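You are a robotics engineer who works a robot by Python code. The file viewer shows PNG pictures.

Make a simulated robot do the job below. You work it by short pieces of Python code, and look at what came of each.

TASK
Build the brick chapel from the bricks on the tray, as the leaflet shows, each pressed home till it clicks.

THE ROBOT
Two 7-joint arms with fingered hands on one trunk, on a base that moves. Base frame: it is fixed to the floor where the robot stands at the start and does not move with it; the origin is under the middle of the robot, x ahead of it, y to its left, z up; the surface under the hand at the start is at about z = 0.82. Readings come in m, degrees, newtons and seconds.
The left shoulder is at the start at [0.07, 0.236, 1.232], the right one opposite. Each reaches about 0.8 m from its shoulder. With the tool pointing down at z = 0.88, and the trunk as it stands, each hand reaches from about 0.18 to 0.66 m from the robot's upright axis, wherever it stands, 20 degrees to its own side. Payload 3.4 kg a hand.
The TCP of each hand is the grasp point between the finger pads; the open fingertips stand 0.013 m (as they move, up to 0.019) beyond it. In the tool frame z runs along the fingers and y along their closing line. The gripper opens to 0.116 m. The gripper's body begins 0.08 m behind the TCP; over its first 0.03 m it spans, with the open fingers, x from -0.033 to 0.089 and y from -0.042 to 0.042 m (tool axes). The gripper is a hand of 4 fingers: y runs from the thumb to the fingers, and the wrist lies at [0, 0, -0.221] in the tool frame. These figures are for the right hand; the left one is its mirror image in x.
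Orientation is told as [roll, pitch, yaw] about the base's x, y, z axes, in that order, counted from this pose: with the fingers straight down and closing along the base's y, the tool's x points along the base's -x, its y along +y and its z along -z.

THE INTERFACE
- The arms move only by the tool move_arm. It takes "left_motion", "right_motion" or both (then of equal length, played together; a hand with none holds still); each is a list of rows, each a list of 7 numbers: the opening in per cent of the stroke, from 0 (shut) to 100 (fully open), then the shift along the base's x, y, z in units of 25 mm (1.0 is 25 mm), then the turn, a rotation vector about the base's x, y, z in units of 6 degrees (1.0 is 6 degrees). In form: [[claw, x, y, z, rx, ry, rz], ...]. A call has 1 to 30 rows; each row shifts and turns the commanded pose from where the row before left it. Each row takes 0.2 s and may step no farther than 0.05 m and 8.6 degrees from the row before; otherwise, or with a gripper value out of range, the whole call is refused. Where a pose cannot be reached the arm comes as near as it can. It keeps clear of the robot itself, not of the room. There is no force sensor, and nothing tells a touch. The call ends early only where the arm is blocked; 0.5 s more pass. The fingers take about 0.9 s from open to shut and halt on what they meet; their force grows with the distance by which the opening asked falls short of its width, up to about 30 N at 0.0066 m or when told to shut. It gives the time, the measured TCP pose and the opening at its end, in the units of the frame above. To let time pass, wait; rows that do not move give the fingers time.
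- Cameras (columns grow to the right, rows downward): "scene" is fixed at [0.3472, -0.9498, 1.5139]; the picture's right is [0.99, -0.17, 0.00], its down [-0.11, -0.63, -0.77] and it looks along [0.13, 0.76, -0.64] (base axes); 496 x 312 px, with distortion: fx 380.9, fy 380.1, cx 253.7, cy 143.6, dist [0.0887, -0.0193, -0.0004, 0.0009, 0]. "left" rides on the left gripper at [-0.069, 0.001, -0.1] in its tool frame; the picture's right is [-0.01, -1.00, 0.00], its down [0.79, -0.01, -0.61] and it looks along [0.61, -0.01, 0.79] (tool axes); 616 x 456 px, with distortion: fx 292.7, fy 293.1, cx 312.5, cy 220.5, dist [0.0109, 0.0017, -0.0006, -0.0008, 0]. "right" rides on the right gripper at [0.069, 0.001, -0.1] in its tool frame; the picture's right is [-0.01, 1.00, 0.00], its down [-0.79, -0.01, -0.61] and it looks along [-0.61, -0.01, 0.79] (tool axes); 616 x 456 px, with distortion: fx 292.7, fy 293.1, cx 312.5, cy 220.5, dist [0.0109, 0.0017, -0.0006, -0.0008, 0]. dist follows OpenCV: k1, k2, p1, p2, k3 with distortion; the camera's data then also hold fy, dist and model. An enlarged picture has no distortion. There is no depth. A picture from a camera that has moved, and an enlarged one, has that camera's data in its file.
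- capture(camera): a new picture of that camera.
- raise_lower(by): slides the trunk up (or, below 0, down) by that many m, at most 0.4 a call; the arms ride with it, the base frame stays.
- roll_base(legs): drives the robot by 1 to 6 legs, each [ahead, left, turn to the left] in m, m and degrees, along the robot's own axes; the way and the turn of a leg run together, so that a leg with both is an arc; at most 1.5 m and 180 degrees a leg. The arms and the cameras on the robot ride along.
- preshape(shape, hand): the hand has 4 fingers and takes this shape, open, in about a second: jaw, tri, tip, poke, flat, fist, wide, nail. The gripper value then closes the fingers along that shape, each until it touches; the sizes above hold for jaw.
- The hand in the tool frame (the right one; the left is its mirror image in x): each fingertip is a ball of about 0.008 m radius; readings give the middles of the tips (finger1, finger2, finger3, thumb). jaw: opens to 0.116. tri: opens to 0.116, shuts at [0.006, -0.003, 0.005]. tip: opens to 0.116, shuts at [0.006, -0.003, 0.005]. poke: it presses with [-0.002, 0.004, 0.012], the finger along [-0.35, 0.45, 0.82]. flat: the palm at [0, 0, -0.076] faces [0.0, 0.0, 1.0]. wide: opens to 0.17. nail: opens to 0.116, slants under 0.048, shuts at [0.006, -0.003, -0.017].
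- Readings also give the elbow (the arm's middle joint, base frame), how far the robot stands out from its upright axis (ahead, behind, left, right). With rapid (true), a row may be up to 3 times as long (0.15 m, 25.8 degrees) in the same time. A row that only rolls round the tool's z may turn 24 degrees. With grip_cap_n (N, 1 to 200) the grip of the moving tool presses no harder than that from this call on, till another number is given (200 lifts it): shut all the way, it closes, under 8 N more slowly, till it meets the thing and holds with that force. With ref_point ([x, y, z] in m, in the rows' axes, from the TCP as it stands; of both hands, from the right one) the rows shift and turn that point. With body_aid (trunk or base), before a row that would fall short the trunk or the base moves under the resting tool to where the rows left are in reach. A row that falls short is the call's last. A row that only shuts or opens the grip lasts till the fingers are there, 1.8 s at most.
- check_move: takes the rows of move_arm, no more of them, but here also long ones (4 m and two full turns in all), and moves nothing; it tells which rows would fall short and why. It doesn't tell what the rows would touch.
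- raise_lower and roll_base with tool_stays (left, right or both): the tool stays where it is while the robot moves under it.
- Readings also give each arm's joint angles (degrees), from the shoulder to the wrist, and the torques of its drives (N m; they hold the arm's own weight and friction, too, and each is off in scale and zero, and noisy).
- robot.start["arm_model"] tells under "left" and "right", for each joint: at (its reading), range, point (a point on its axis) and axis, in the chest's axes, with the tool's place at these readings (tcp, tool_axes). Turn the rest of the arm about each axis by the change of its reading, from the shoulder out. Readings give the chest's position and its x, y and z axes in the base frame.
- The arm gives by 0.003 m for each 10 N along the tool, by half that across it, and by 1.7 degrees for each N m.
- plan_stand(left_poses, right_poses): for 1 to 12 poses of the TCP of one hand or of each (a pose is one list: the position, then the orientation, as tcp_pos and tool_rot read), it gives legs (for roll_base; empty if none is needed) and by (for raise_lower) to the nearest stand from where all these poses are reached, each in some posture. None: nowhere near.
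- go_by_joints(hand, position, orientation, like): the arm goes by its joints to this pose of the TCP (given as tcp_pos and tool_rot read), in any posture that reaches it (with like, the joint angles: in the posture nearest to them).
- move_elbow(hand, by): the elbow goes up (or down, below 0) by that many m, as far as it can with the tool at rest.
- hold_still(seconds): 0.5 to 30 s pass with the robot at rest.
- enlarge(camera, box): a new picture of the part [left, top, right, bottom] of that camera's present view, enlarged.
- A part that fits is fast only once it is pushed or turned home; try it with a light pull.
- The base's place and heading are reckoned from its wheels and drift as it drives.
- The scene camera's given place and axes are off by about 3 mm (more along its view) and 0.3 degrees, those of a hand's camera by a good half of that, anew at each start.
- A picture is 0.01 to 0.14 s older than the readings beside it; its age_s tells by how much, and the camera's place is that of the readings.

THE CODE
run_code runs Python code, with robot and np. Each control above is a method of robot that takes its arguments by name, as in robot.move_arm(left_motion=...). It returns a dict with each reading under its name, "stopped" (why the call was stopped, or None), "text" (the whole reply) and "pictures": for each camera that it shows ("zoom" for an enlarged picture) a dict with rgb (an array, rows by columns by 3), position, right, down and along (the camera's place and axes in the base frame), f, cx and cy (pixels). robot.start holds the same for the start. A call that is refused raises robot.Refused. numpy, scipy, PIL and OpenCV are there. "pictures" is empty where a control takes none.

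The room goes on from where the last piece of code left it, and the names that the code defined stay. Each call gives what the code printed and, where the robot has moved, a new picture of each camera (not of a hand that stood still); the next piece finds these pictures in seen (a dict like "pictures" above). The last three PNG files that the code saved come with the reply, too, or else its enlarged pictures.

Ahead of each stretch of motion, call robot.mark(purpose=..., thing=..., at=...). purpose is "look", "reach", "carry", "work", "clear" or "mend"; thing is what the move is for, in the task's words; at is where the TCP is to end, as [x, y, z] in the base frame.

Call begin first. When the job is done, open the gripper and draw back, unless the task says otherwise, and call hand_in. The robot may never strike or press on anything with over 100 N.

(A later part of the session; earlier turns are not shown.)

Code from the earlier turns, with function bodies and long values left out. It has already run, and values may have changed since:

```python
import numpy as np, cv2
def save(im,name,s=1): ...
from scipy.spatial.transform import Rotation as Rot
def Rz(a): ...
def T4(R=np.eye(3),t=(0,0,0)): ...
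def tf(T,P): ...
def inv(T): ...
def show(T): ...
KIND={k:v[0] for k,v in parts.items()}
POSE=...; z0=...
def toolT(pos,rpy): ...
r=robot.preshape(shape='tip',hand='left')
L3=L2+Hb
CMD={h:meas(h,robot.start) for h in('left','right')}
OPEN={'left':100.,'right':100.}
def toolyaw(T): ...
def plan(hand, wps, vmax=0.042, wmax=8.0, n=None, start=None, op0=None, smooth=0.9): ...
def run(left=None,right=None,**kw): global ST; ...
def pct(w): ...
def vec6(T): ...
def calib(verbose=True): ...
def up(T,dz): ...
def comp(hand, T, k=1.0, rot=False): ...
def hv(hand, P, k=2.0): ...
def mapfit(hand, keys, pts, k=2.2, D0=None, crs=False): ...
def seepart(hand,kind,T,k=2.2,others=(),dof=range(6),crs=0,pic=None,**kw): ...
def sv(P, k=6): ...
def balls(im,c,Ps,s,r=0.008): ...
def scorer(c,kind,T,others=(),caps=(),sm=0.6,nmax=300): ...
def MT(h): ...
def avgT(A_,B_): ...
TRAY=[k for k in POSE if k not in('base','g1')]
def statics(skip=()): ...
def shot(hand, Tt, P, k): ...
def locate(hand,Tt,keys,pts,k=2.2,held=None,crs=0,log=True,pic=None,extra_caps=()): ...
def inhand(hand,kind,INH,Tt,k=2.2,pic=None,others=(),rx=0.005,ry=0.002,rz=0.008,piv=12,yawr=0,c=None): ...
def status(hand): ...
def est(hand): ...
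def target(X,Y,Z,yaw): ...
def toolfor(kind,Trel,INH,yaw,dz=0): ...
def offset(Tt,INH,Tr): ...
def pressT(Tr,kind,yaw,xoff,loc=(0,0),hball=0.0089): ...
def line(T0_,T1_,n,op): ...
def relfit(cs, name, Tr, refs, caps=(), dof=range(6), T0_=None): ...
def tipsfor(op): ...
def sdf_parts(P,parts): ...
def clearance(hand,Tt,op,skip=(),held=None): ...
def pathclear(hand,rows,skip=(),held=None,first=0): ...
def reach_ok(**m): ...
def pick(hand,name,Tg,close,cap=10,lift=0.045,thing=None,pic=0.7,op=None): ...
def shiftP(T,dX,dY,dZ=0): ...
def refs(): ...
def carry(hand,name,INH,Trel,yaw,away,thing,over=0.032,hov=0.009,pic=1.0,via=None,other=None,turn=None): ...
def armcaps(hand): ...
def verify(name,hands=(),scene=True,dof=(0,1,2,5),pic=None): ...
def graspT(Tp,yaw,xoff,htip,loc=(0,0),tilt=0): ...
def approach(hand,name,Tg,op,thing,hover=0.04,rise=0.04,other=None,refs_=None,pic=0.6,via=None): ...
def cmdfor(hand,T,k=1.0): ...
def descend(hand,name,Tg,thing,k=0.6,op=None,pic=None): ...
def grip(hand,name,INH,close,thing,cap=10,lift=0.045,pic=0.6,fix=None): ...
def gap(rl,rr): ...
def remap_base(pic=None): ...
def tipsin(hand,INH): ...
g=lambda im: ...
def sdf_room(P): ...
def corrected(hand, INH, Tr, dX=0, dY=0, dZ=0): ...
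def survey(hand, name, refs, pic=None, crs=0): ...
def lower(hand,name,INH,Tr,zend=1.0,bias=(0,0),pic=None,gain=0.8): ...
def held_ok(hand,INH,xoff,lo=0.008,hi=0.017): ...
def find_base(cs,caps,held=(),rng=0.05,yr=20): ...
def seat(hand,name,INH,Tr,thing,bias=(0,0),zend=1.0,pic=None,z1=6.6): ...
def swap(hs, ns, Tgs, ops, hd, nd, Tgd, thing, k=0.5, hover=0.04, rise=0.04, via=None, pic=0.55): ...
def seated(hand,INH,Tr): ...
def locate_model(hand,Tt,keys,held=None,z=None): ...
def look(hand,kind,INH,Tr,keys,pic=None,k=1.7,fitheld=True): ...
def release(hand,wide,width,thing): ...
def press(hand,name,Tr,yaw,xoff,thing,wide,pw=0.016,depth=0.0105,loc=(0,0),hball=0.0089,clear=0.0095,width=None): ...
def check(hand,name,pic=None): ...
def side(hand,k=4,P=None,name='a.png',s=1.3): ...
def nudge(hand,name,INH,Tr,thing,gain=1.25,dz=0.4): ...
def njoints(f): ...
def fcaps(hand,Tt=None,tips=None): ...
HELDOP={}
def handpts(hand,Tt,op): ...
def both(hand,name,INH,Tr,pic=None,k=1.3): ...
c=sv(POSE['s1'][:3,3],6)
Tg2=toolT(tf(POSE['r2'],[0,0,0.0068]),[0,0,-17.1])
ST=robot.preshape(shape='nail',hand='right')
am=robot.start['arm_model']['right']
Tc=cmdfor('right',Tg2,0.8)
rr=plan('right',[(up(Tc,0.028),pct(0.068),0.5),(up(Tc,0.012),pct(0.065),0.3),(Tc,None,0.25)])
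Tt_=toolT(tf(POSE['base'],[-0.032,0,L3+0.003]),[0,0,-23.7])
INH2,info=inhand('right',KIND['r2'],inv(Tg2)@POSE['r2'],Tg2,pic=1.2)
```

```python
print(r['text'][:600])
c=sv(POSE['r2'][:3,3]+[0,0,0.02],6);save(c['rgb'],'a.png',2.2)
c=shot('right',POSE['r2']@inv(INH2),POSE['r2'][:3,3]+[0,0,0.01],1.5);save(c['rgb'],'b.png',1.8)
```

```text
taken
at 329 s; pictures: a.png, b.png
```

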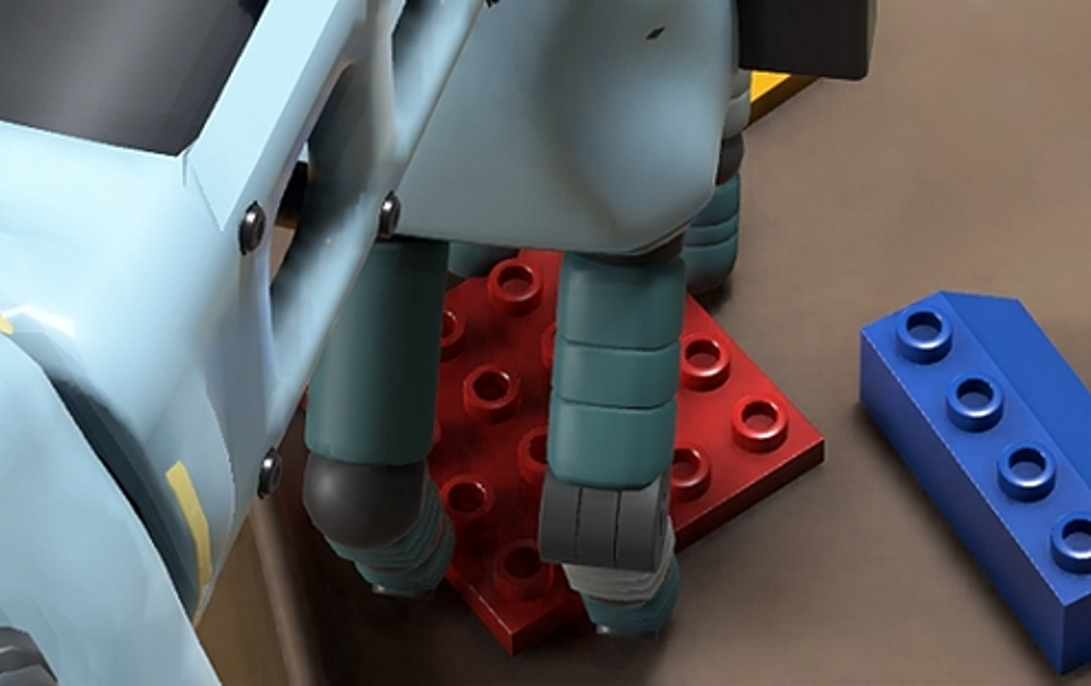

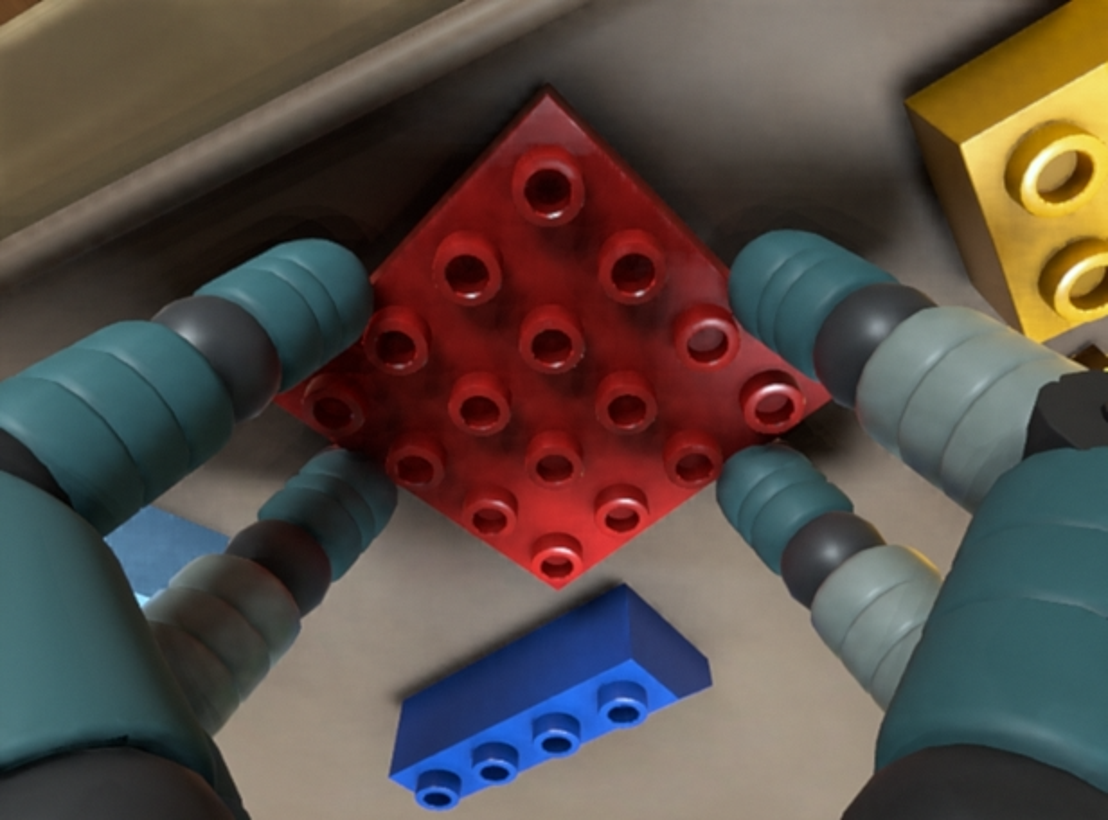

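```python
def zr(w,dz): return [pct(w),0,0,dz/25,0,0,0]
run(right=np.array([zr(0.058,-2.5),zr(0.051,-3.5),zr(0.051,0)]),grip_cap_n=25);print(ST['right_fingertips'])
INH2,info=inhand('right',KIND['r2'],T4(t=(0,0,-0.005))@INH2,est('right'),pic=1.0);tipsin('right',INH2)
```

```text
right t 329.3 read-cmd [-1.4  0.6  7.1] [ 0.4 -0.3  0.1] open 0.0675 q [-10, 53, -51, 136, -159, 85, 172]
[[0.0189, 0.0342, 0.0008], [-0.019, 0.0345, 0.0021], [-0.0195, -0.0357, 0.001], [0.0189, -0.0358, 0.0008]]
in tool [-0.59 -0.77 9.79]mm rpy[179.81 -0.51 135.33] {'n': 353, 'good': 342, 'med': 0.044}
tips in brick frame [[10.6, 38.5, 9.2], [37.8, 12.1, 8.1], [-11.2, -38.2, 8.6], [-38.6, -11.2, 8.6]]
at 329 s; pictures: scene, a.png
```

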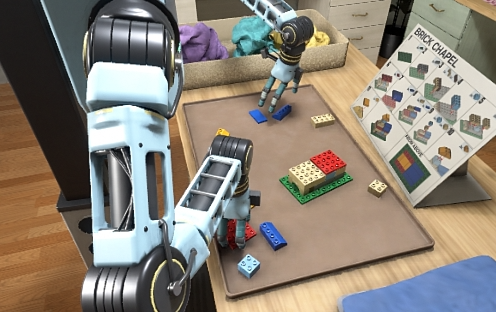

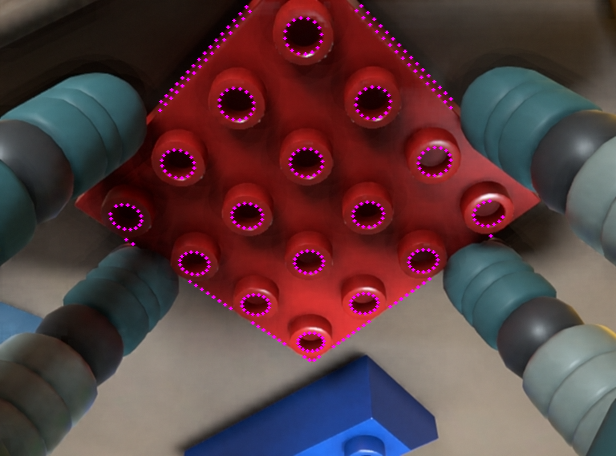

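```python
robot.mark(purpose='mend',thing='second red 4x4 plate',at=Tg2[:3,3].tolist())
run(right=np.array([zr(0.068,6),zr(0.074,6),zr(0.074,0),zr(0.070,-1),zr(0.066,-2),zr(0.066,-1.5)]));print(ST['right_fingertips'])
INH2,info=inhand('right',KIND['r2'],INH2,est('right'),pic=1.0);tipsin('right',INH2);print((CMD['right'][2,3]-z0)*1000)
```

```text
right t 331.0 read-cmd [ 0.6 -2.   1.6] [0.1 0.1 0.4] open 0.068 q [-10, 53, -51, 136, -159, 86, 171]
[[0.0193, 0.0338, 0.0018], [-0.019, 0.0345, 0.0021], [-0.0195, -0.0357, 0.001], [0.0197, -0.0365, 0.0012]]
in tool [0.11 -1.03 10.42]mm rpy[179.81 -0.01 135.54] {'n': 358, 'good': 350, 'med': 0.044}
tips in brick frame [[10.7, 38.3, 8.7], [38.5, 11.9, 8.4], [-10.3, -38.5, 9.3], [-38.8, -11.6, 9.2]]
8.86144871380623
at 331 s; pictures: scene, a.png
```

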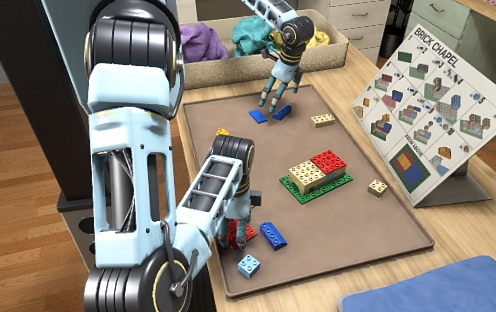

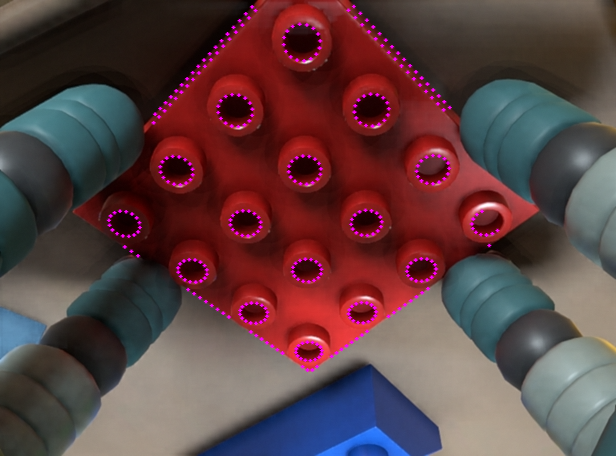

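```python
run(right=np.array([zr(0.076,6),zr(0.080,8),zr(0.080,0)]));print(ST['right_fingertips'])
run(right=np.array([zr(0.064,0)]));print(ST['right_fingertips'])
INH2,info=inhand('right',KIND['r2'],T4(t=(0,0,0.013))@INH2,est('right'),pic=1.0);tipsin('right',INH2);print((CMD['right'][2,3]-z0)*1000)
```

```text
right t 332.2 read-cmd [ 0.9 -1.8  0.1] [0.2 0.2 0.4] open 0.08 q [-10, 53, -50, 139, -157, 88, 172]
[[0.0191, 0.0469, 0.0051], [-0.0192, 0.0462, 0.0052], [-0.019, -0.0479, 0.0047], [0.0185, -0.0468, 0.005]]
right t 333.7 read-cmd [ 0.7 -1.5 -0.2] [0.2 0.2 0.4] open 0.0653 q [-10, 53, -50, 139, -157, 88, 172]
[[0.0196, 0.0315, -0.0014], [-0.0186, 0.0311, -0.0014], [-0.0188, -0.0306, -0.002], [0.0188, -0.0353, -0.0017]]
in tool [1.57 -1.08 23.78]mm rpy[179.72 0.07 135.63] {'n': 386, 'good': 365, 'med': 0.053}
tips in brick frame [[9.9, 35.8, 25.3], [37.0, 8.8, 25.2], [-6.1, -35.5, 25.6], [-36.2, -12.5, 25.5]]
22.861448713806244
at 334 s; pictures: scene, right, a.png
```

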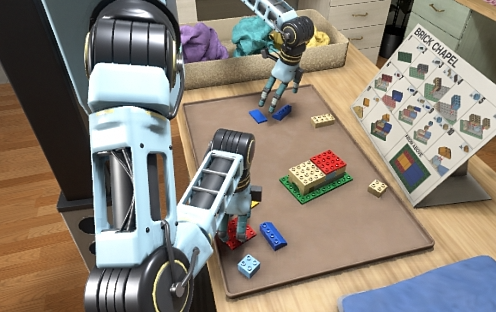

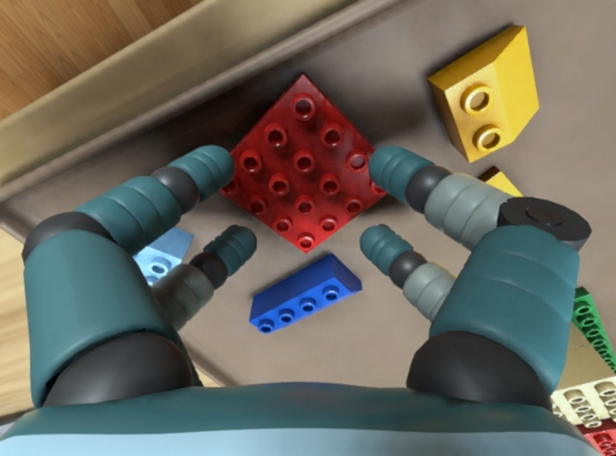

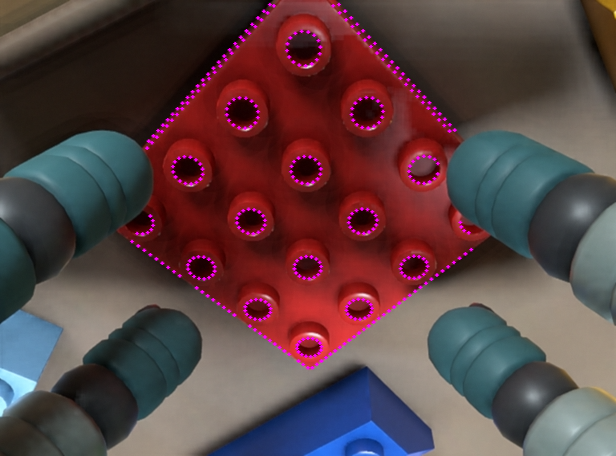

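```python
run(right=np.array([zr(0.046,0)]));print(ST['right_fingertips'])
run(right=np.array([zr(0.057,0)]));print(ST['right_fingertips'])
INH2,info=inhand('right',KIND['r2'],INH2,est('right'),pic=1.0);tipsin('right',INH2);print((CMD['right'][2,3]-z0)*1000)
```

```text
right t 335.1 read-cmd [ 0.7 -1.5 -0.2] [0.2 0.2 0.4] open 0.0459 q [-10, 53, -50, 139, -157, 88, 172]
[[0.019, 0.0268, -0.013], [-0.02, 0.0266, -0.0147], [-0.0179, -0.0264, -0.0136], [0.0196, -0.0274, -0.014]]
right t 335.7 read-cmd [ 0.7 -1.5 -0.2] [0.2 0.2 0.4] open 0.0566 q [-10, 53, -50, 139, -157, 88, 172]
[[0.0193, 0.0355, -0.0086], [-0.019, 0.0348, -0.0082], [-0.0189, -0.0349, -0.0085], [0.0191, -0.0367, -0.0081]]
in tool [1.59 -1.09 23.73]mm rpy[179.78 0.09 135.63] {'n': 414, 'good': 390, 'med': 0.049}
tips in brick frame [[13.0, 38.4, 32.5], [39.9, 11.1, 31.9], [-8.9, -38.6, 32.1], [-37.4, -13.3, 31.8]]
22.861448713806244
at 336 s; pictures: scene, right, a.png
```

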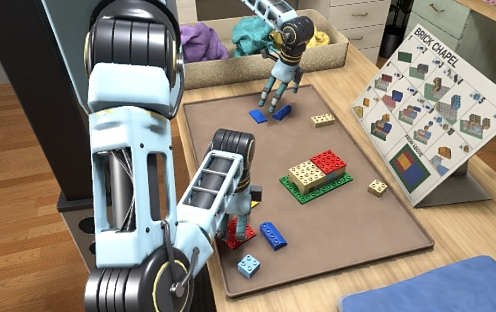

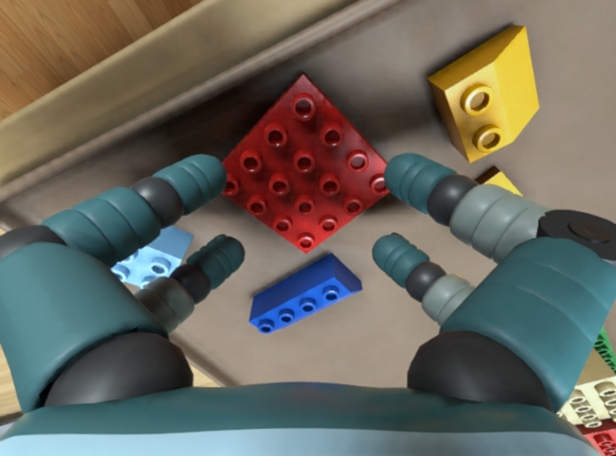

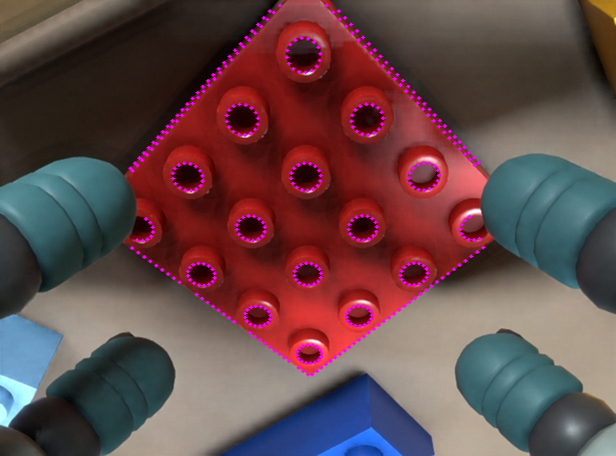

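```python
T0=CMD['right'];T1=up(T0,-0.0255);T1[:3,3]+=T0[:3,:3]@[0.0002,-0.0007,0]
robot.mark(purpose='reach',thing='second red 4x4 plate',at=T1[:3,3].tolist())
run(right=plan('right',[(up(T1,0.008),None,0.3),(T1,None,0.15)]));print(ST['right_fingertips'])
INH2,info=inhand('right',KIND['r2'],T4(t=(0,0,0.001))@T4(INH2[:3,:3]),est('right'));tipsin('right',INH2)
if tf(inv(INH2),np.array(ST['right_fingertips']))[:,2].max()<0.0115:
    run(right=np.array([zr(0.048,-1.5),zr(0.040,-1.5),zr(0.040,0),zr(0.040,0)]),grip_cap_n=30);print(ST['right_fingertips'])
INH2,info=inhand('right',KIND['r2'],INH2,est('right'),pic=1.0);tipsin('right',INH2)
```

```text
right t 336.9 read-cmd [ 0.7 -2.4  3.2] [0.  0.1 0.4] open 0.0564 q [-10, 52, -51, 134, -159, 85, 171]
[[0.0193, 0.036, -0.0082], [-0.0194, 0.0365, -0.0081], [-0.0187, -0.0357, -0.0078], [0.0191, -0.0367, -0.0081]]
in tool [0.94 0.69 0.63]mm rpy[179.95 0.02 135.67] {'n': 364, 'good': 347, 'med': 0.036}
tips in brick frame [[11.5, 38.1, 8.9], [39.6, 11.4, 8.7], [-11.4, -39.8, 8.4], [-39.1, -14.1, 8.7]]
right t 337.8 read-cmd [-0.5 -1.6  5.4] [-0.   0.   0.3] open 0.0555 q [-10, 52, -51, 134, -160, 85, 171]
[[0.0193, 0.0329, -0.0084], [-0.0183, 0.0331, -0.009], [-0.0191, -0.0338, -0.0095], [0.0193, -0.0351, -0.0091]]
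in tool [0.67 -0.05 -0.16]mm rpy[-179.95 0.07 135.68] {'n': 354, 'good': 346, 'med': 0.042}
tips in brick frame [[9.7, 36.6, 8.2], [36.7, 10.5, 8.8], [-9.4, -37.9, 9.4], [-37.8, -12.0, 9.0]]
at 338 s; pictures: scene, right, a.png
```

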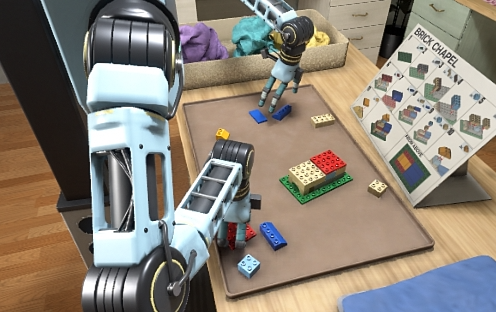

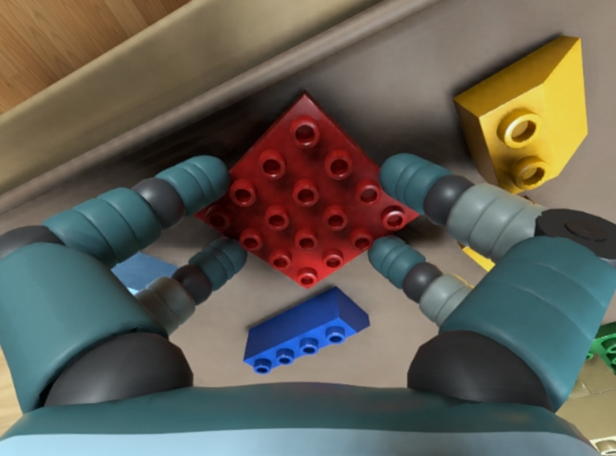

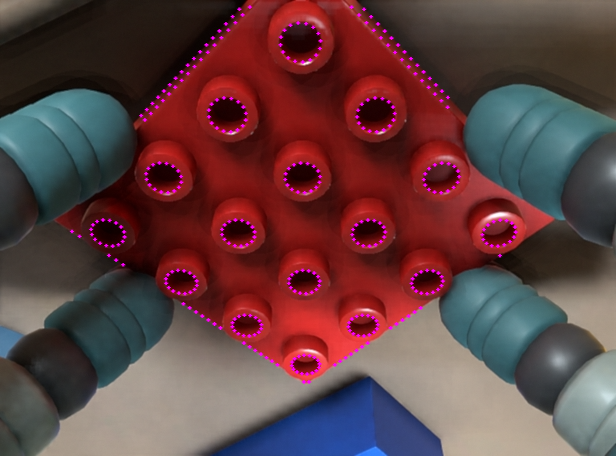

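```python
TRAY.remove('r2');HELDOP['right']=52
robot.mark(purpose='carry',thing='second red 4x4 plate',at=up(CMD['right'],0.02)[:3,3].tolist())
run(right=np.array([zr(0.040,2.5),zr(0.040,2.5),zr(0.040,2.5),zr(0.040,3.5),zr(0.040,4),zr(0.040,3)]));print(ST['right_fingertips'])
INH2,info=inhand('right',KIND['r2'],T4(t=(0,0,0.003))@INH2,est('right'),pic=1.0,rz=0.012);tipsin('right',INH2)
```

```text
right t 339.6 read-cmd [ 0.6 -3.5  0.6] [-0.   0.   0.3] open 0.0531 q [-10, 53, -50, 137, -159, 87, 171]
[[0.0195, 0.0313, -0.0096], [-0.0187, 0.0293, -0.0099], [-0.0187, -0.0303, -0.01], [0.019, -0.0307, -0.01]]
in tool [0.84 0.03 3.13]mm rpy[179.89 0.46 135.85] {'n': 318, 'good': 308, 'med': 0.058}
tips in brick frame [[8.5, 35.4, 12.7], [34.5, 7.4, 12.8], [-7.0, -35.4, 13.1], [-34.3, -9.4, 13.4]]
at 340 s; pictures: scene, right, a.png
```

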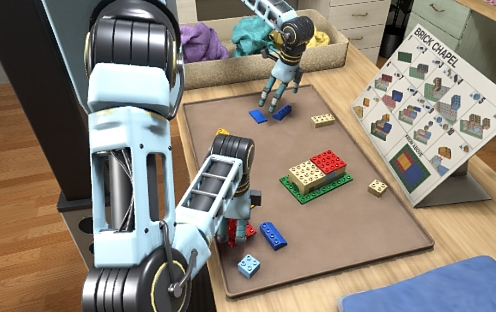

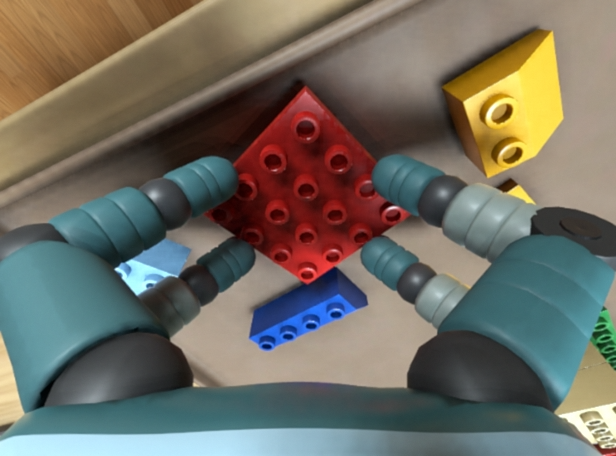

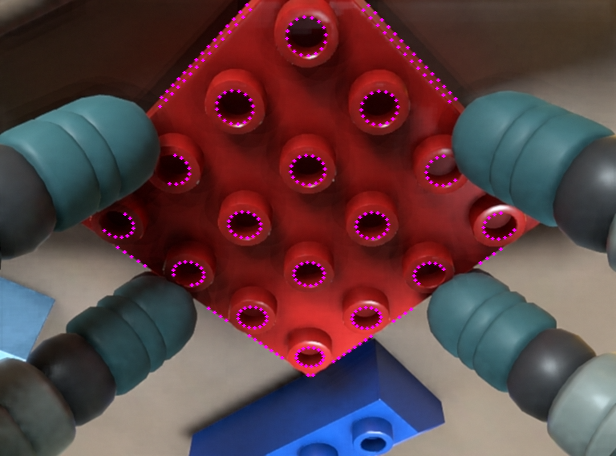

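```python
INH=INH2;kind=KIND['r2'];Th,Tr=toolfor(kind,target(-32,0,L3,0),INH,-23.7,0);print(show(Th),toolyaw(Th))
Ta=CMD['right'].copy();Ta[2,3]=z0+0.040
Tb=Ta.copy();Tb[:3,3]=0.6*Ta[:3,3]+0.4*Th[:3,3];Tb[2,3]=Th[2,3]+0.018
rows=plan('right',[(Ta,None,0.3),(Tb,None,0.6),(shiftP(up(Th,0.018),-14,0),None,0.6),(shiftP(up(Th,0.009),-5,0),None,0.25)]);pc=pathclear('right',rows,held=(kind,INH));print(len(rows),pc)
assert pc[0]>1 and reach_ok(right=rows)
robot.mark(purpose='carry',thing='second red 4x4 plate',at=Th[:3,3].tolist())
run(right=rows)
INH,Tt=look('right',kind,INH,Tr,refs(),pic=1.4,k=1.4)
```

```text
[586.12 -314.19 873.31]mm rpy[-179.76 -0.41 157.71] -22.28536210525194
14 (4.8, 'r1', 13)
right t 342.9 read-cmd [ 0.3 -1.  -0.2] [ 0.1 -0.2  0.3] open 0.0527 q [23, 16, -49, 104, -151, 106, 165]
in tool [0.66 -0.24 2.85]mm rpy[179.41 0.62 135.88] {'n': 311, 'good': 298, 'med': 0.049}
{'n': 972, 'good': 717, 'med': 0.135} true-cmd [ 0.7 -1.6 -0.2] [0.1 0.  0.3] OFFSET [-5.00 -2.01 9.07]mm rpy[-0.37 -0.19 0.29]
at 343 s; pictures: scene, right, a.png
```

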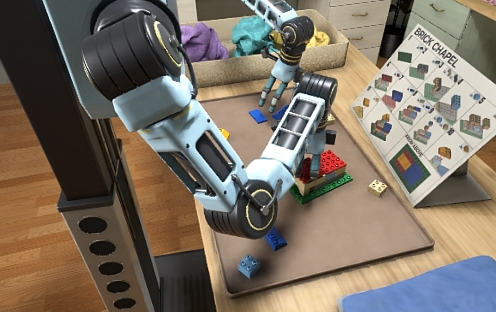

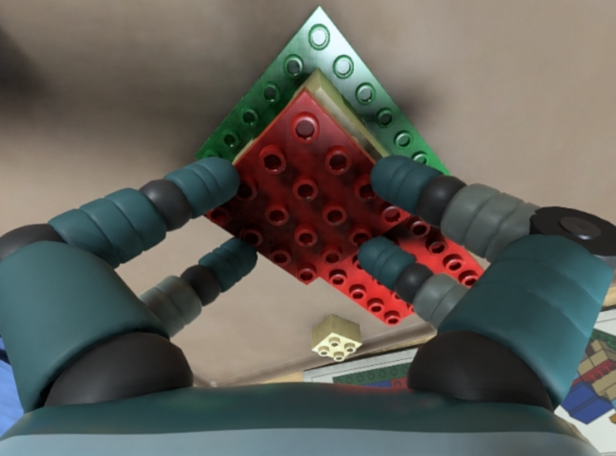

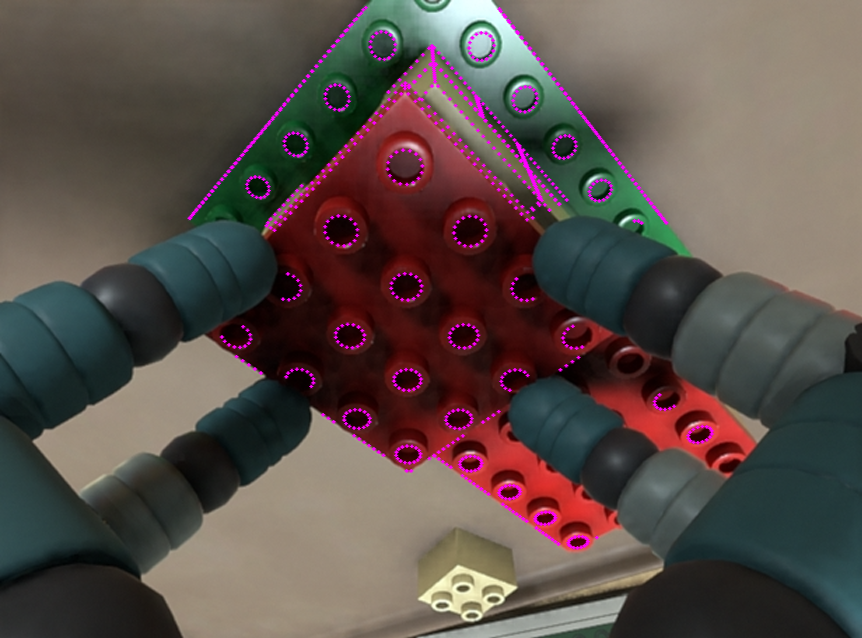

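```python
def pitchP(T,INH,deg,axis=1):
    c=(T@INH)[:3,3];R=Rot.from_rotvec(np.radians(deg)*POSE['base'][:3,axis]).as_matrix();return T4(R,c-R@c)@T
T1=pitchP(corrected('right',INH,Tr,-0.3,0,6.4),INH,-1.8)
run(right=line(CMD['right'],T1,2,OPEN['right']))
INH,Tt=look('right',kind,INH,Tr,refs(),k=1.4)
T2=both('right','r2',INH,Tr,pic=1.6)
```

```text
right t 343.6 read-cmd [-0.2 -1.1 -0.3] [-0.1  0.2  0.6] open 0.0527 q [23, 16, -49, 103, -151, 104, 165]
in tool [0.62 -0.24 2.87]mm rpy[179.41 0.75 135.82] {'n': 311, 'good': 281, 'med': 0.052}
{'n': 1144, 'good': 824, 'med': 0.106} true-cmd [ 0.4 -1.8  0.1] [-0.1 -0.   0.7] OFFSET [-0.65 -0.13 6.74]mm rpy[-0.12 -1.89 0.40]
[-0.19 -0.00 0.00]mm rpy[0.00 0.00 -0.02] {'n': 1383, 'good': 897, 'med': 0.127}
[0.03 0.02 -0.11]mm rpy[-0.06 -0.04 0.02] {'n': 817, 'good': 561, 'med': 0.149}
[-0.27 -0.15 6.75]mm rpy[-0.11 -1.89 -0.01] {'n': 157, 'good': 102, 'med': 0.151}
[-0.67 -0.19 6.72]mm rpy[0.00 -1.93 0.44] {'n': 341, 'good': 304, 'med': 0.078}
[-0.69 -0.20 6.80]mm rpy[-0.21 -1.62 0.33] {'n': 500, 'good': 404, 'med': 0.106}
at 344 s; pictures: scene, right, a.png, b.png
```

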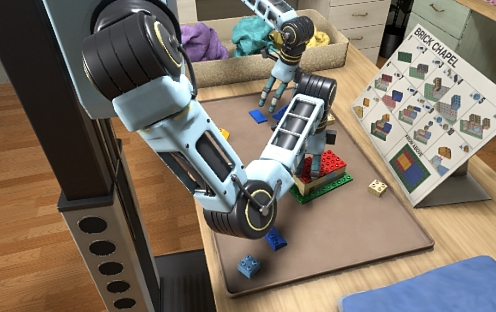

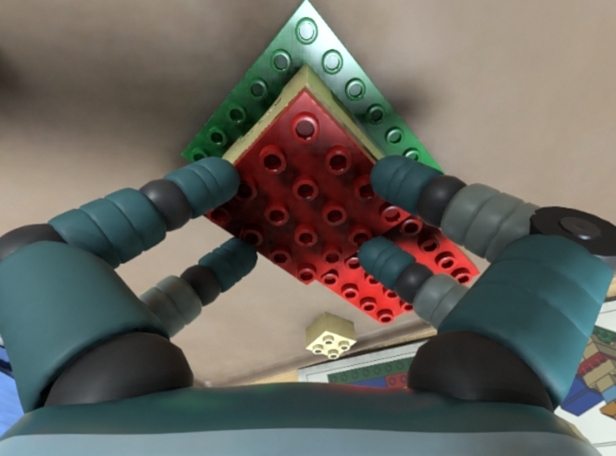

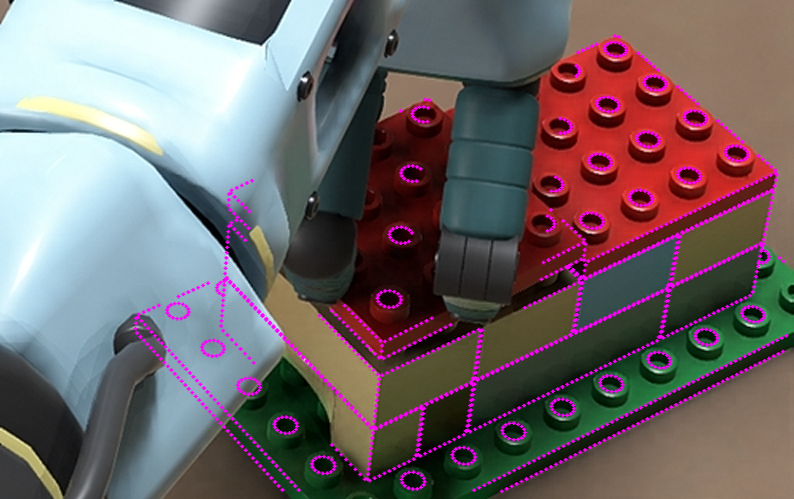

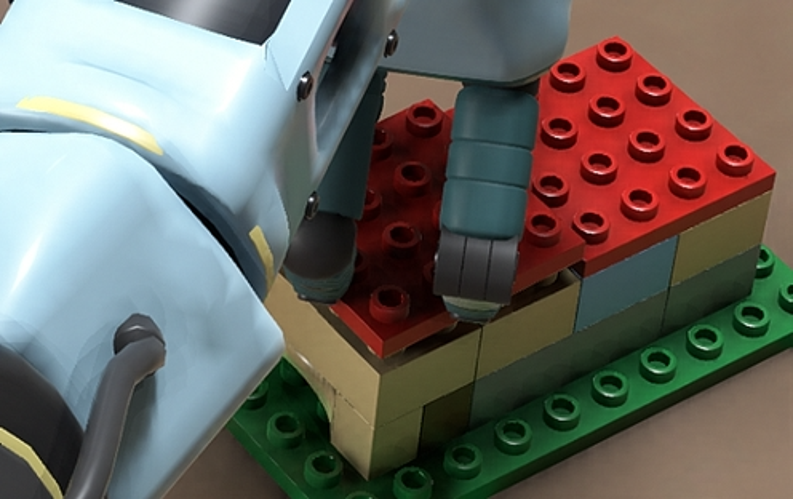

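```python
T1=shiftP(CMD['right'],0.5,0.1,-1.0);T1[:3,:3]=Rz(-0.35)@T1[:3,:3];T2=up(T1,-0.002)
run(right=np.vstack([line(CMD['right'],T1,1,OPEN['right']),line(T1,T2,2,OPEN['right'])]));print(ST['right_fingertips'])
INH,Tt=look('right',kind,INH,Tr,refs(),k=1.4)
T2=both('right','r2',INH,Tr,pic=1.6)
```

```text
right t 344.3 read-cmd [-0.1  0.3 -0.1] [0.3 0.1 0.5] open 0.0527 q [22, 17, -49, 103, -151, 103, 166]
[[0.019, 0.0298, -0.0099], [-0.0187, 0.0294, -0.01], [-0.0183, -0.0289, -0.0098], [0.0188, -0.0312, -0.0115]]
in tool [0.63 -0.26 2.85]mm rpy[179.37 0.73 135.82] {'n': 310, 'good': 282, 'med': 0.052}
{'n': 1138, 'good': 821, 'med': 0.12} true-cmd [-0.2 -1.5  1.3] [0.2 0.1 0.4] OFFSET [-0.54 0.46 4.87]mm rpy[0.21 -1.94 -0.22]
[-0.20 -0.00 0.00]mm rpy[0.00 0.00 -0.02] {'n': 1378, 'good': 903, 'med': 0.129}
[0.00 -0.01 0.04]mm rpy[-0.13 0.04 0.00] {'n': 799, 'good': 562, 'med': 0.14}
[-0.19 0.22 4.88]mm rpy[0.22 -1.93 -0.48] {'n': 157, 'good': 124, 'med': 0.116}
[-0.52 0.41 4.72]mm rpy[0.37 -2.21 -0.16] {'n': 342, 'good': 298, 'med': 0.085}
[-0.51 0.30 4.68]mm rpy[-0.06 -1.84 -0.27] {'n': 500, 'good': 386, 'med': 0.116}
at 344 s; pictures: scene, a.png, b.png
```

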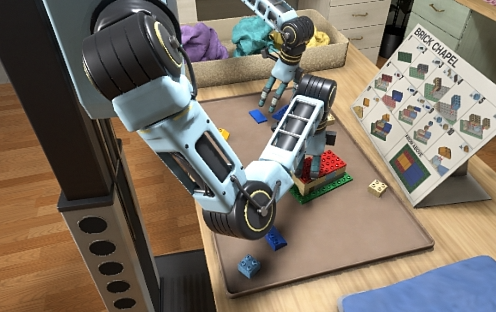

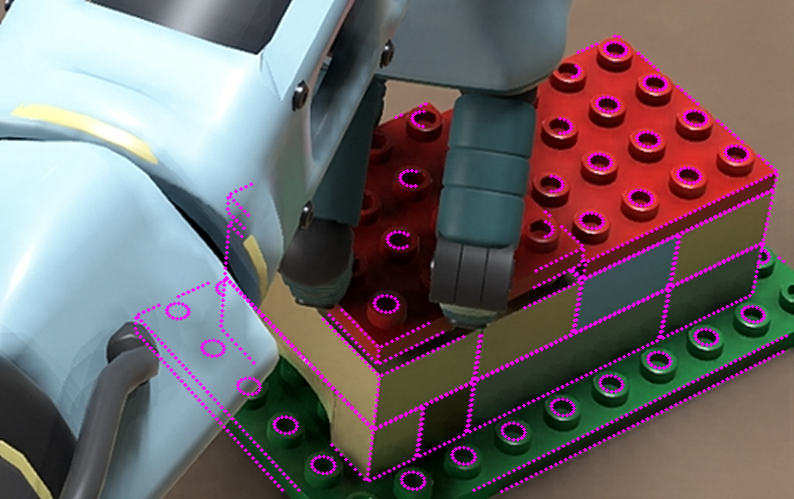

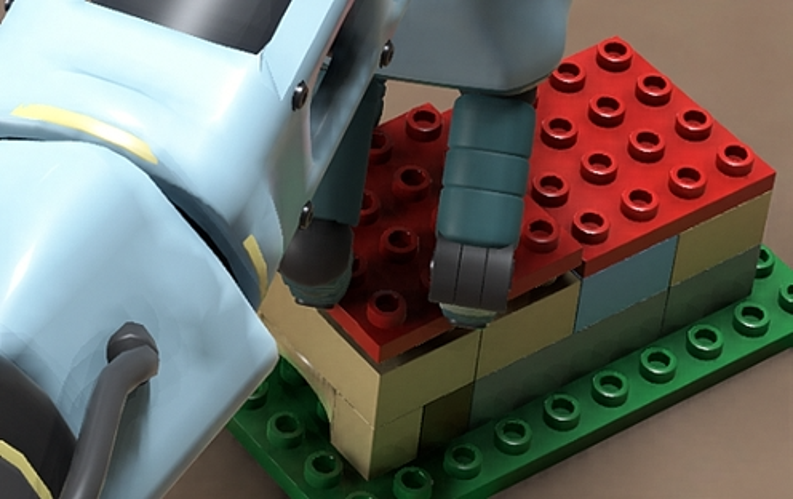

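```python
T1=shiftP(CMD['right'],0.6,-0.35,-0.8)
run(right=line(CMD['right'],T1,2,OPEN['right']));print(ST['right_fingertips'])
INH,Tt=look('right',kind,INH,Tr,refs(),k=1.4)
T2=both('right','r2',INH,Tr,pic=1.2)
```

```text
right t 344.9 read-cmd [-1.2  0.3  0.6] [0.2 0.2 0.6] open 0.0527 q [23, 16, -49, 103, -151, 103, 166]
[[0.019, 0.0298, -0.0099], [-0.0187, 0.0294, -0.01], [-0.0183, -0.0289, -0.0098], [0.0188, -0.0312, -0.0115]]
in tool [0.63 -0.26 2.85]mm rpy[179.38 0.70 135.83] {'n': 309, 'good': 279, 'med': 0.048}
{'n': 1135, 'good': 855, 'med': 0.124} true-cmd [-1.  -1.4  1.9] [0.1 0.2 0.5] OFFSET [-0.76 0.48 4.70]mm rpy[0.18 -1.75 -0.16]
[-0.28 0.05 0.00]mm rpy[0.00 0.00 -0.06] {'n': 1377, 'good': 903, 'med': 0.124}
[0.04 -0.02 -0.18]mm rpy[-0.06 -0.08 0.02] {'n': 799, 'good': 565, 'med': 0.147}
[-0.58 0.39 4.71]mm rpy[0.18 -1.75 -0.32] {'n': 158, 'good': 117, 'med': 0.123}
[-0.77 0.46 4.78]mm rpy[0.29 -1.87 -0.11] {'n': 341, 'good': 298, 'med': 0.077}
[-0.74 0.36 4.69]mm rpy[0.01 -1.63 -0.21] {'n': 498, 'good': 415, 'med': 0.087}
at 345 s; pictures: scene, a.png, b.png
```

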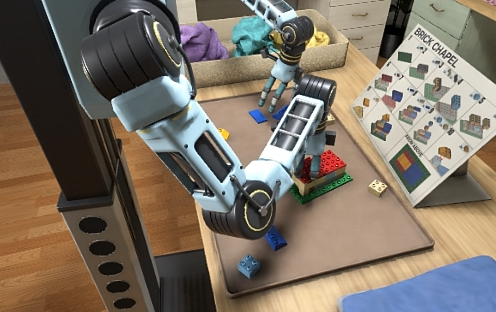

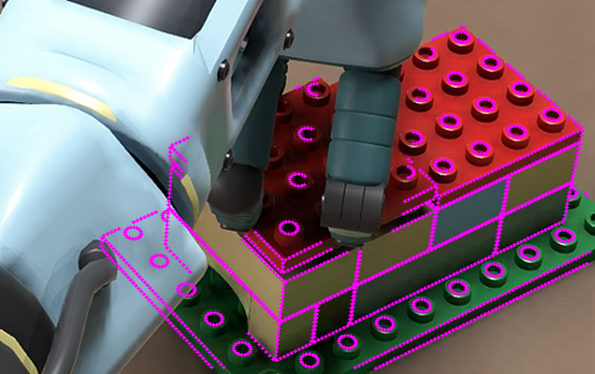

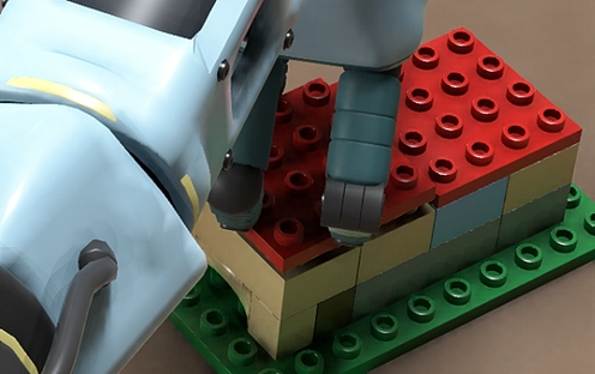

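```python
robot.mark(purpose='mend',thing='second red 4x4 plate',at=((POSE['base']@Tr)@inv(INH))[:3,3].tolist())
T1=up(CMD['right'],0.0024);T2=shiftP(T1,0.35,-0.3,0)
run(right=np.vstack([line(CMD['right'],T1,1,OPEN['right']),line(T1,T2,1,OPEN['right'])]))
INH,Tt=look('right',kind,INH,Tr,refs(),k=1.4)
T2=both('right','r2',INH,Tr,pic=1.0)
```

```text
right t 345.6 read-cmd [-1.4 -0.5  0.2] [0.2 0.2 0.4] open 0.0527 q [23, 16, -49, 103, -151, 103, 166]
in tool [0.60 -0.31 2.87]mm rpy[179.37 0.86 135.80] {'n': 311, 'good': 303, 'med': 0.055}
{'n': 1141, 'good': 892, 'med': 0.11} true-cmd [-0.4 -1.3 -0.1] [0.3 0.1 0.4] OFFSET [0.25 0.03 5.09]mm rpy[0.27 -2.06 -0.16]
[-0.25 0.14 0.00]mm rpy[0.00 0.00 -0.08] {'n': 1369, 'good': 916, 'med': 0.118}
[-0.03 -0.05 -0.11]mm rpy[-0.01 -0.03 0.05] {'n': 811, 'good': 571, 'med': 0.131}
[0.57 -0.12 5.11]mm rpy[0.28 -2.05 -0.43] {'n': 158, 'good': 115, 'med': 0.12}
[0.34 -0.04 5.00]mm rpy[0.26 -2.26 -0.17] {'n': 342, 'good': 305, 'med': 0.08}
[0.35 -0.13 4.96]mm rpy[-0.08 -1.98 -0.26] {'n': 500, 'good': 424, 'med': 0.099}
at 346 s; pictures: scene, a.png, b.png
```

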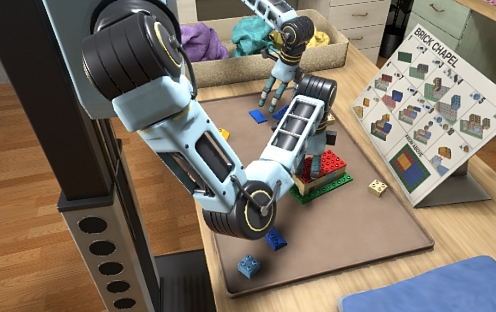

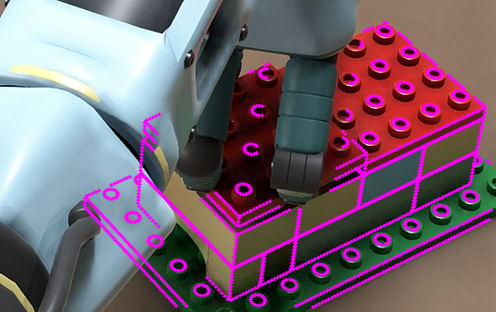

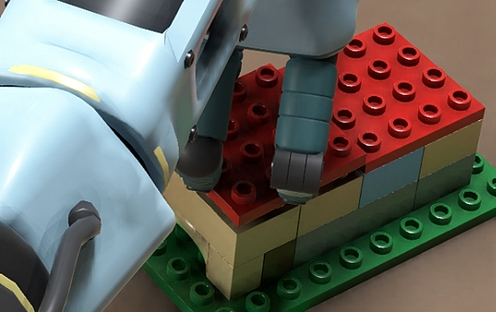

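```python
robot.mark(purpose='carry',thing='second red 4x4 plate',at=((POSE['base']@Tr)@inv(INH))[:3,3].tolist())
T1=shiftP(CMD['right'],0,-0.1,-2.2)
run(right=line(CMD['right'],T1,2,OPEN['right']))
INH,Tt=look('right',kind,INH,Tr,refs(),k=1.4)
T2=both('right','r2',INH,Tr,pic=1.0)
```

```text
right t 346.2 read-cmd [-1.1 -0.4  2.3] [ 0.4 -0.   0.5] open 0.0527 q [23, 16, -49, 103, -151, 103, 165]
in tool [0.62 -0.32 2.85]mm rpy[179.36 0.89 135.82] {'n': 310, 'good': 298, 'med': 0.048}
{'n': 1140, 'good': 880, 'med': 0.1} true-cmd [-0.2 -1.1  2. ] [0.3 0.  0.5] OFFSET [0.47 -0.02 5.02]mm rpy[0.27 -2.18 -0.13]
[-0.03 0.17 0.00]mm rpy[0.00 0.00 -0.06] {'n': 1368, 'good': 909, 'med': 0.118}
[0.02 -0.01 -0.19]mm rpy[-0.04 -0.08 0.03] {'n': 813, 'good': 591, 'med': 0.13}
[0.76 -0.11 5.03]mm rpy[0.29 -2.18 -0.39] {'n': 158, 'good': 109, 'med': 0.13}
[0.47 -0.10 5.05]mm rpy[0.42 -2.25 -0.09] {'n': 343, 'good': 315, 'med': 0.066}
[0.48 -0.18 5.01]mm rpy[0.06 -1.92 -0.20] {'n': 498, 'good': 425, 'med': 0.098}
at 346 s; pictures: scene, a.png, b.png
```

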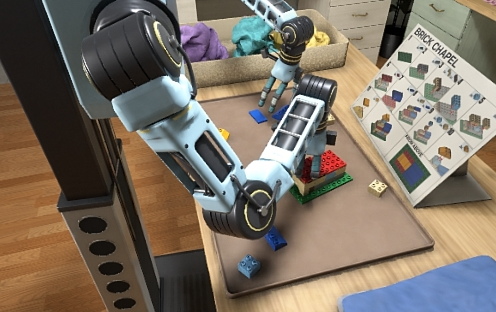

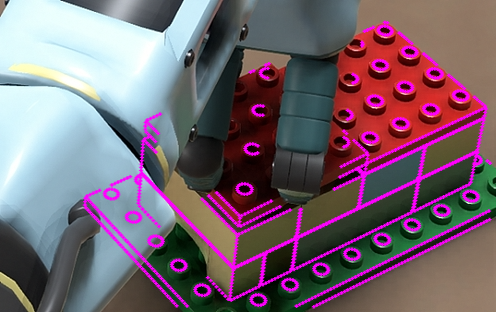

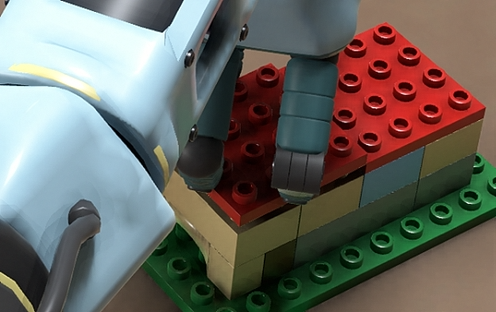

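```python
T1=shiftP(CMD['right'],-0.5,0.1,2.0)
run(right=line(CMD['right'],T1,1,OPEN['right']))
INH,Tt=look('right',kind,INH,Tr,refs(),k=1.4)
T2=both('right','r2',INH,Tr,pic=1.0)
v=vec6(offset(T2,np.eye(4),Tr))*1000
if np.abs(v[:2]).max()<0.4:
    robot.mark(purpose='clear',thing='second red 4x4 plate',at=up(CMD['right'],0.002)[:3,3].tolist())
    run(right=np.array([zr(0.053,0),zr(0.056,1.5),zr(0.056,0.5)]));print(ST['right_fingertips'])
    INH,Tt=look('right',kind,INH,Tr,refs(),k=1.4)
    T2=both('right','r2',INH,Tr,pic=1.6)
```

```text
right t 346.9 read-cmd [ 1.  -1.   0.1] [0.4 0.1 0.6] open 0.0527 q [23, 16, -49, 103, -151, 103, 165]
in tool [0.61 -0.27 2.87]mm rpy[179.35 0.89 135.81] {'n': 312, 'good': 301, 'med': 0.05}
{'n': 1128, 'good': 872, 'med': 0.099} true-cmd [ 0.5 -1.8  0.4] [0.3 0.  0.6] OFFSET [0.41 -0.80 5.43]mm rpy[0.23 -2.13 0.04]
[0.64 0.42 0.00]mm rpy[0.00 0.00 -0.18] {'n': 1363, 'good': 899, 'med': 0.127}
[-0.01 0.02 -0.20]mm rpy[-0.06 -0.08 0.05] {'n': 811, 'good': 604, 'med': 0.135}
[0.60 -0.85 5.43]mm rpy[0.24 -2.13 -0.24] {'n': 156, 'good': 115, 'med': 0.125}
[0.40 -0.86 5.47]mm rpy[0.39 -2.13 0.04] {'n': 342, 'good': 315, 'med': 0.074}
[0.39 -0.91 5.47]mm rpy[0.12 -1.84 -0.05] {'n': 499, 'good': 435, 'med': 0.092}
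at 347 s; pictures: scene, a.png, b.png
```

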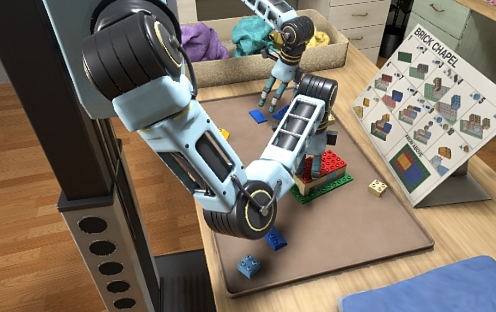

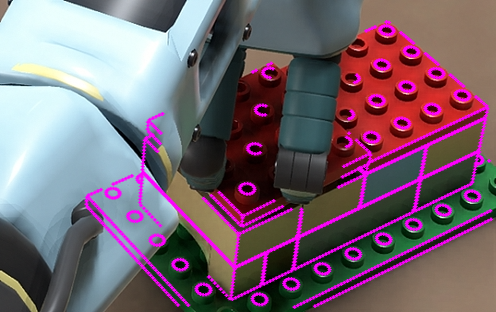

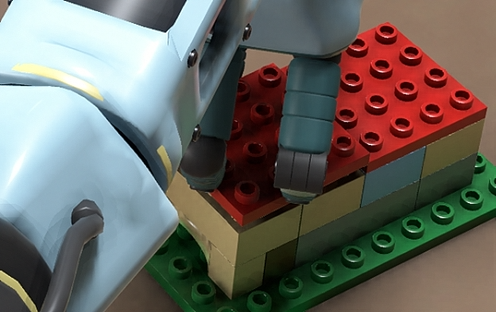

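```python
T1=shiftP(CMD['right'],-0.6,0.8,-0.3)
run(right=line(CMD['right'],T1,1,OPEN['right']))
INH,Tt=look('right',kind,INH,Tr,refs(),k=1.4)
T2=both('right','r2',INH,Tr,pic=1.0)
v=vec6(offset(T2,np.eye(4),Tr))*1000
if np.abs(v[:2]).max()<0.4:
    robot.mark(purpose='clear',thing='second red 4x4 plate',at=up(CMD['right'],0.002)[:3,3].tolist())
    run(right=np.array([zr(0.053,0),zr(0.056,1.0),zr(0.056,1.0)]));print(ST['right_fingertips'])
    INH,Tt=look('right',kind,INH,Tr,refs(),k=1.4)
    T2=both('right','r2',INH,Tr,pic=1.6)
```

```text
right t 347.4 read-cmd [ 0.7 -1.7  0.8] [0.4 0.1 0.6] open 0.0527 q [23, 17, -49, 103, -151, 103, 166]
in tool [0.58 -0.29 2.91]mm rpy[179.31 0.96 135.78] {'n': 309, 'good': 299, 'med': 0.052}
{'n': 1131, 'good': 890, 'med': 0.112} true-cmd [ 0.2 -2.3  0.5] [0.3 0.  0.6] OFFSET [-0.70 -0.36 5.14]mm rpy[0.24 -2.23 0.05]
[0.63 0.43 0.00]mm rpy[0.00 0.00 -0.19] {'n': 1372, 'good': 907, 'med': 0.125}
[0.00 0.01 -0.12]mm rpy[-0.04 -0.03 0.03] {'n': 803, 'good': 581, 'med': 0.132}
[-0.37 -0.42 5.16]mm rpy[0.25 -2.23 -0.27] {'n': 158, 'good': 111, 'med': 0.133}
[-0.72 -0.41 5.15]mm rpy[0.32 -2.35 0.05] {'n': 340, 'good': 300, 'med': 0.071}
[-0.70 -0.51 5.10]mm rpy[-0.09 -1.99 -0.11] {'n': 496, 'good': 409, 'med': 0.093}
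at 347 s; pictures: scene, a.png, b.png
```

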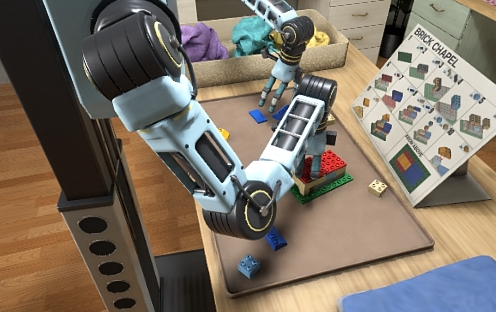

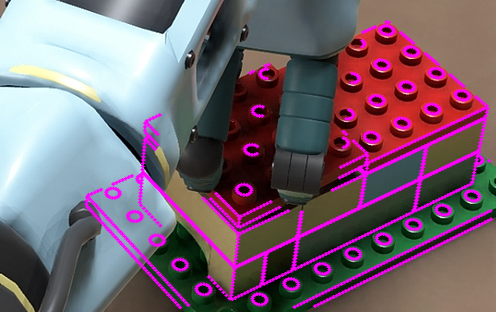

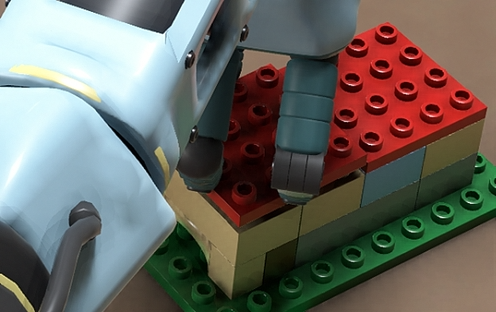

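```python
T1=shiftP(CMD['right'],0.5,0.45,0)
run(right=line(CMD['right'],T1,1,OPEN['right']))
INH,Tt=look('right',kind,INH,Tr,refs(),k=1.4)
T2=both('right','r2',INH,Tr,pic=1.0)
v=vec6(offset(T2,np.eye(4),Tr))*1000
if np.abs(v[:2]).max()<0.45:
    robot.mark(purpose='clear',thing='second red 4x4 plate',at=up(CMD['right'],0.002)[:3,3].tolist())
    run(right=np.array([zr(0.053,0),zr(0.056,1.0),zr(0.056,1.0)]));print(ST['right_fingertips'])
    INH,Tt=look('right',kind,INH,Tr,refs(),k=1.4)
    T2=both('right','r2',INH,Tr,pic=1.6)
```

```text
right t 347.7 read-cmd [ 0.2 -2.2  0.5] [0.4 0.1 0.6] open 0.0527 q [23, 17, -49, 103, -151, 103, 166]
in tool [0.59 -0.27 2.90]mm rpy[179.31 0.94 135.81] {'n': 310, 'good': 297, 'med': 0.045}
{'n': 1130, 'good': 871, 'med': 0.117} true-cmd [-0.2 -2.9  0.5] [0.2 0.3 0.5] OFFSET [-0.78 -0.23 5.12]mm rpy[0.25 -1.94 -0.10]
[0.63 0.43 0.00]mm rpy[0.00 0.00 -0.19] {'n': 1372, 'good': 892, 'med': 0.128}
[-0.01 0.04 -0.13]mm rpy[-0.06 0.01 -0.02] {'n': 800, 'good': 562, 'med': 0.136}
[-0.83 -0.39 5.12]mm rpy[0.25 -1.94 -0.19] {'n': 157, 'good': 123, 'med': 0.1}
[-0.77 -0.32 5.13]mm rpy[0.37 -2.15 -0.01] {'n': 340, 'good': 301, 'med': 0.069}
[-0.77 -0.41 5.05]mm rpy[0.04 -1.95 -0.18] {'n': 496, 'good': 427, 'med': 0.086}
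at 348 s; pictures: scene, a.png, b.png
```

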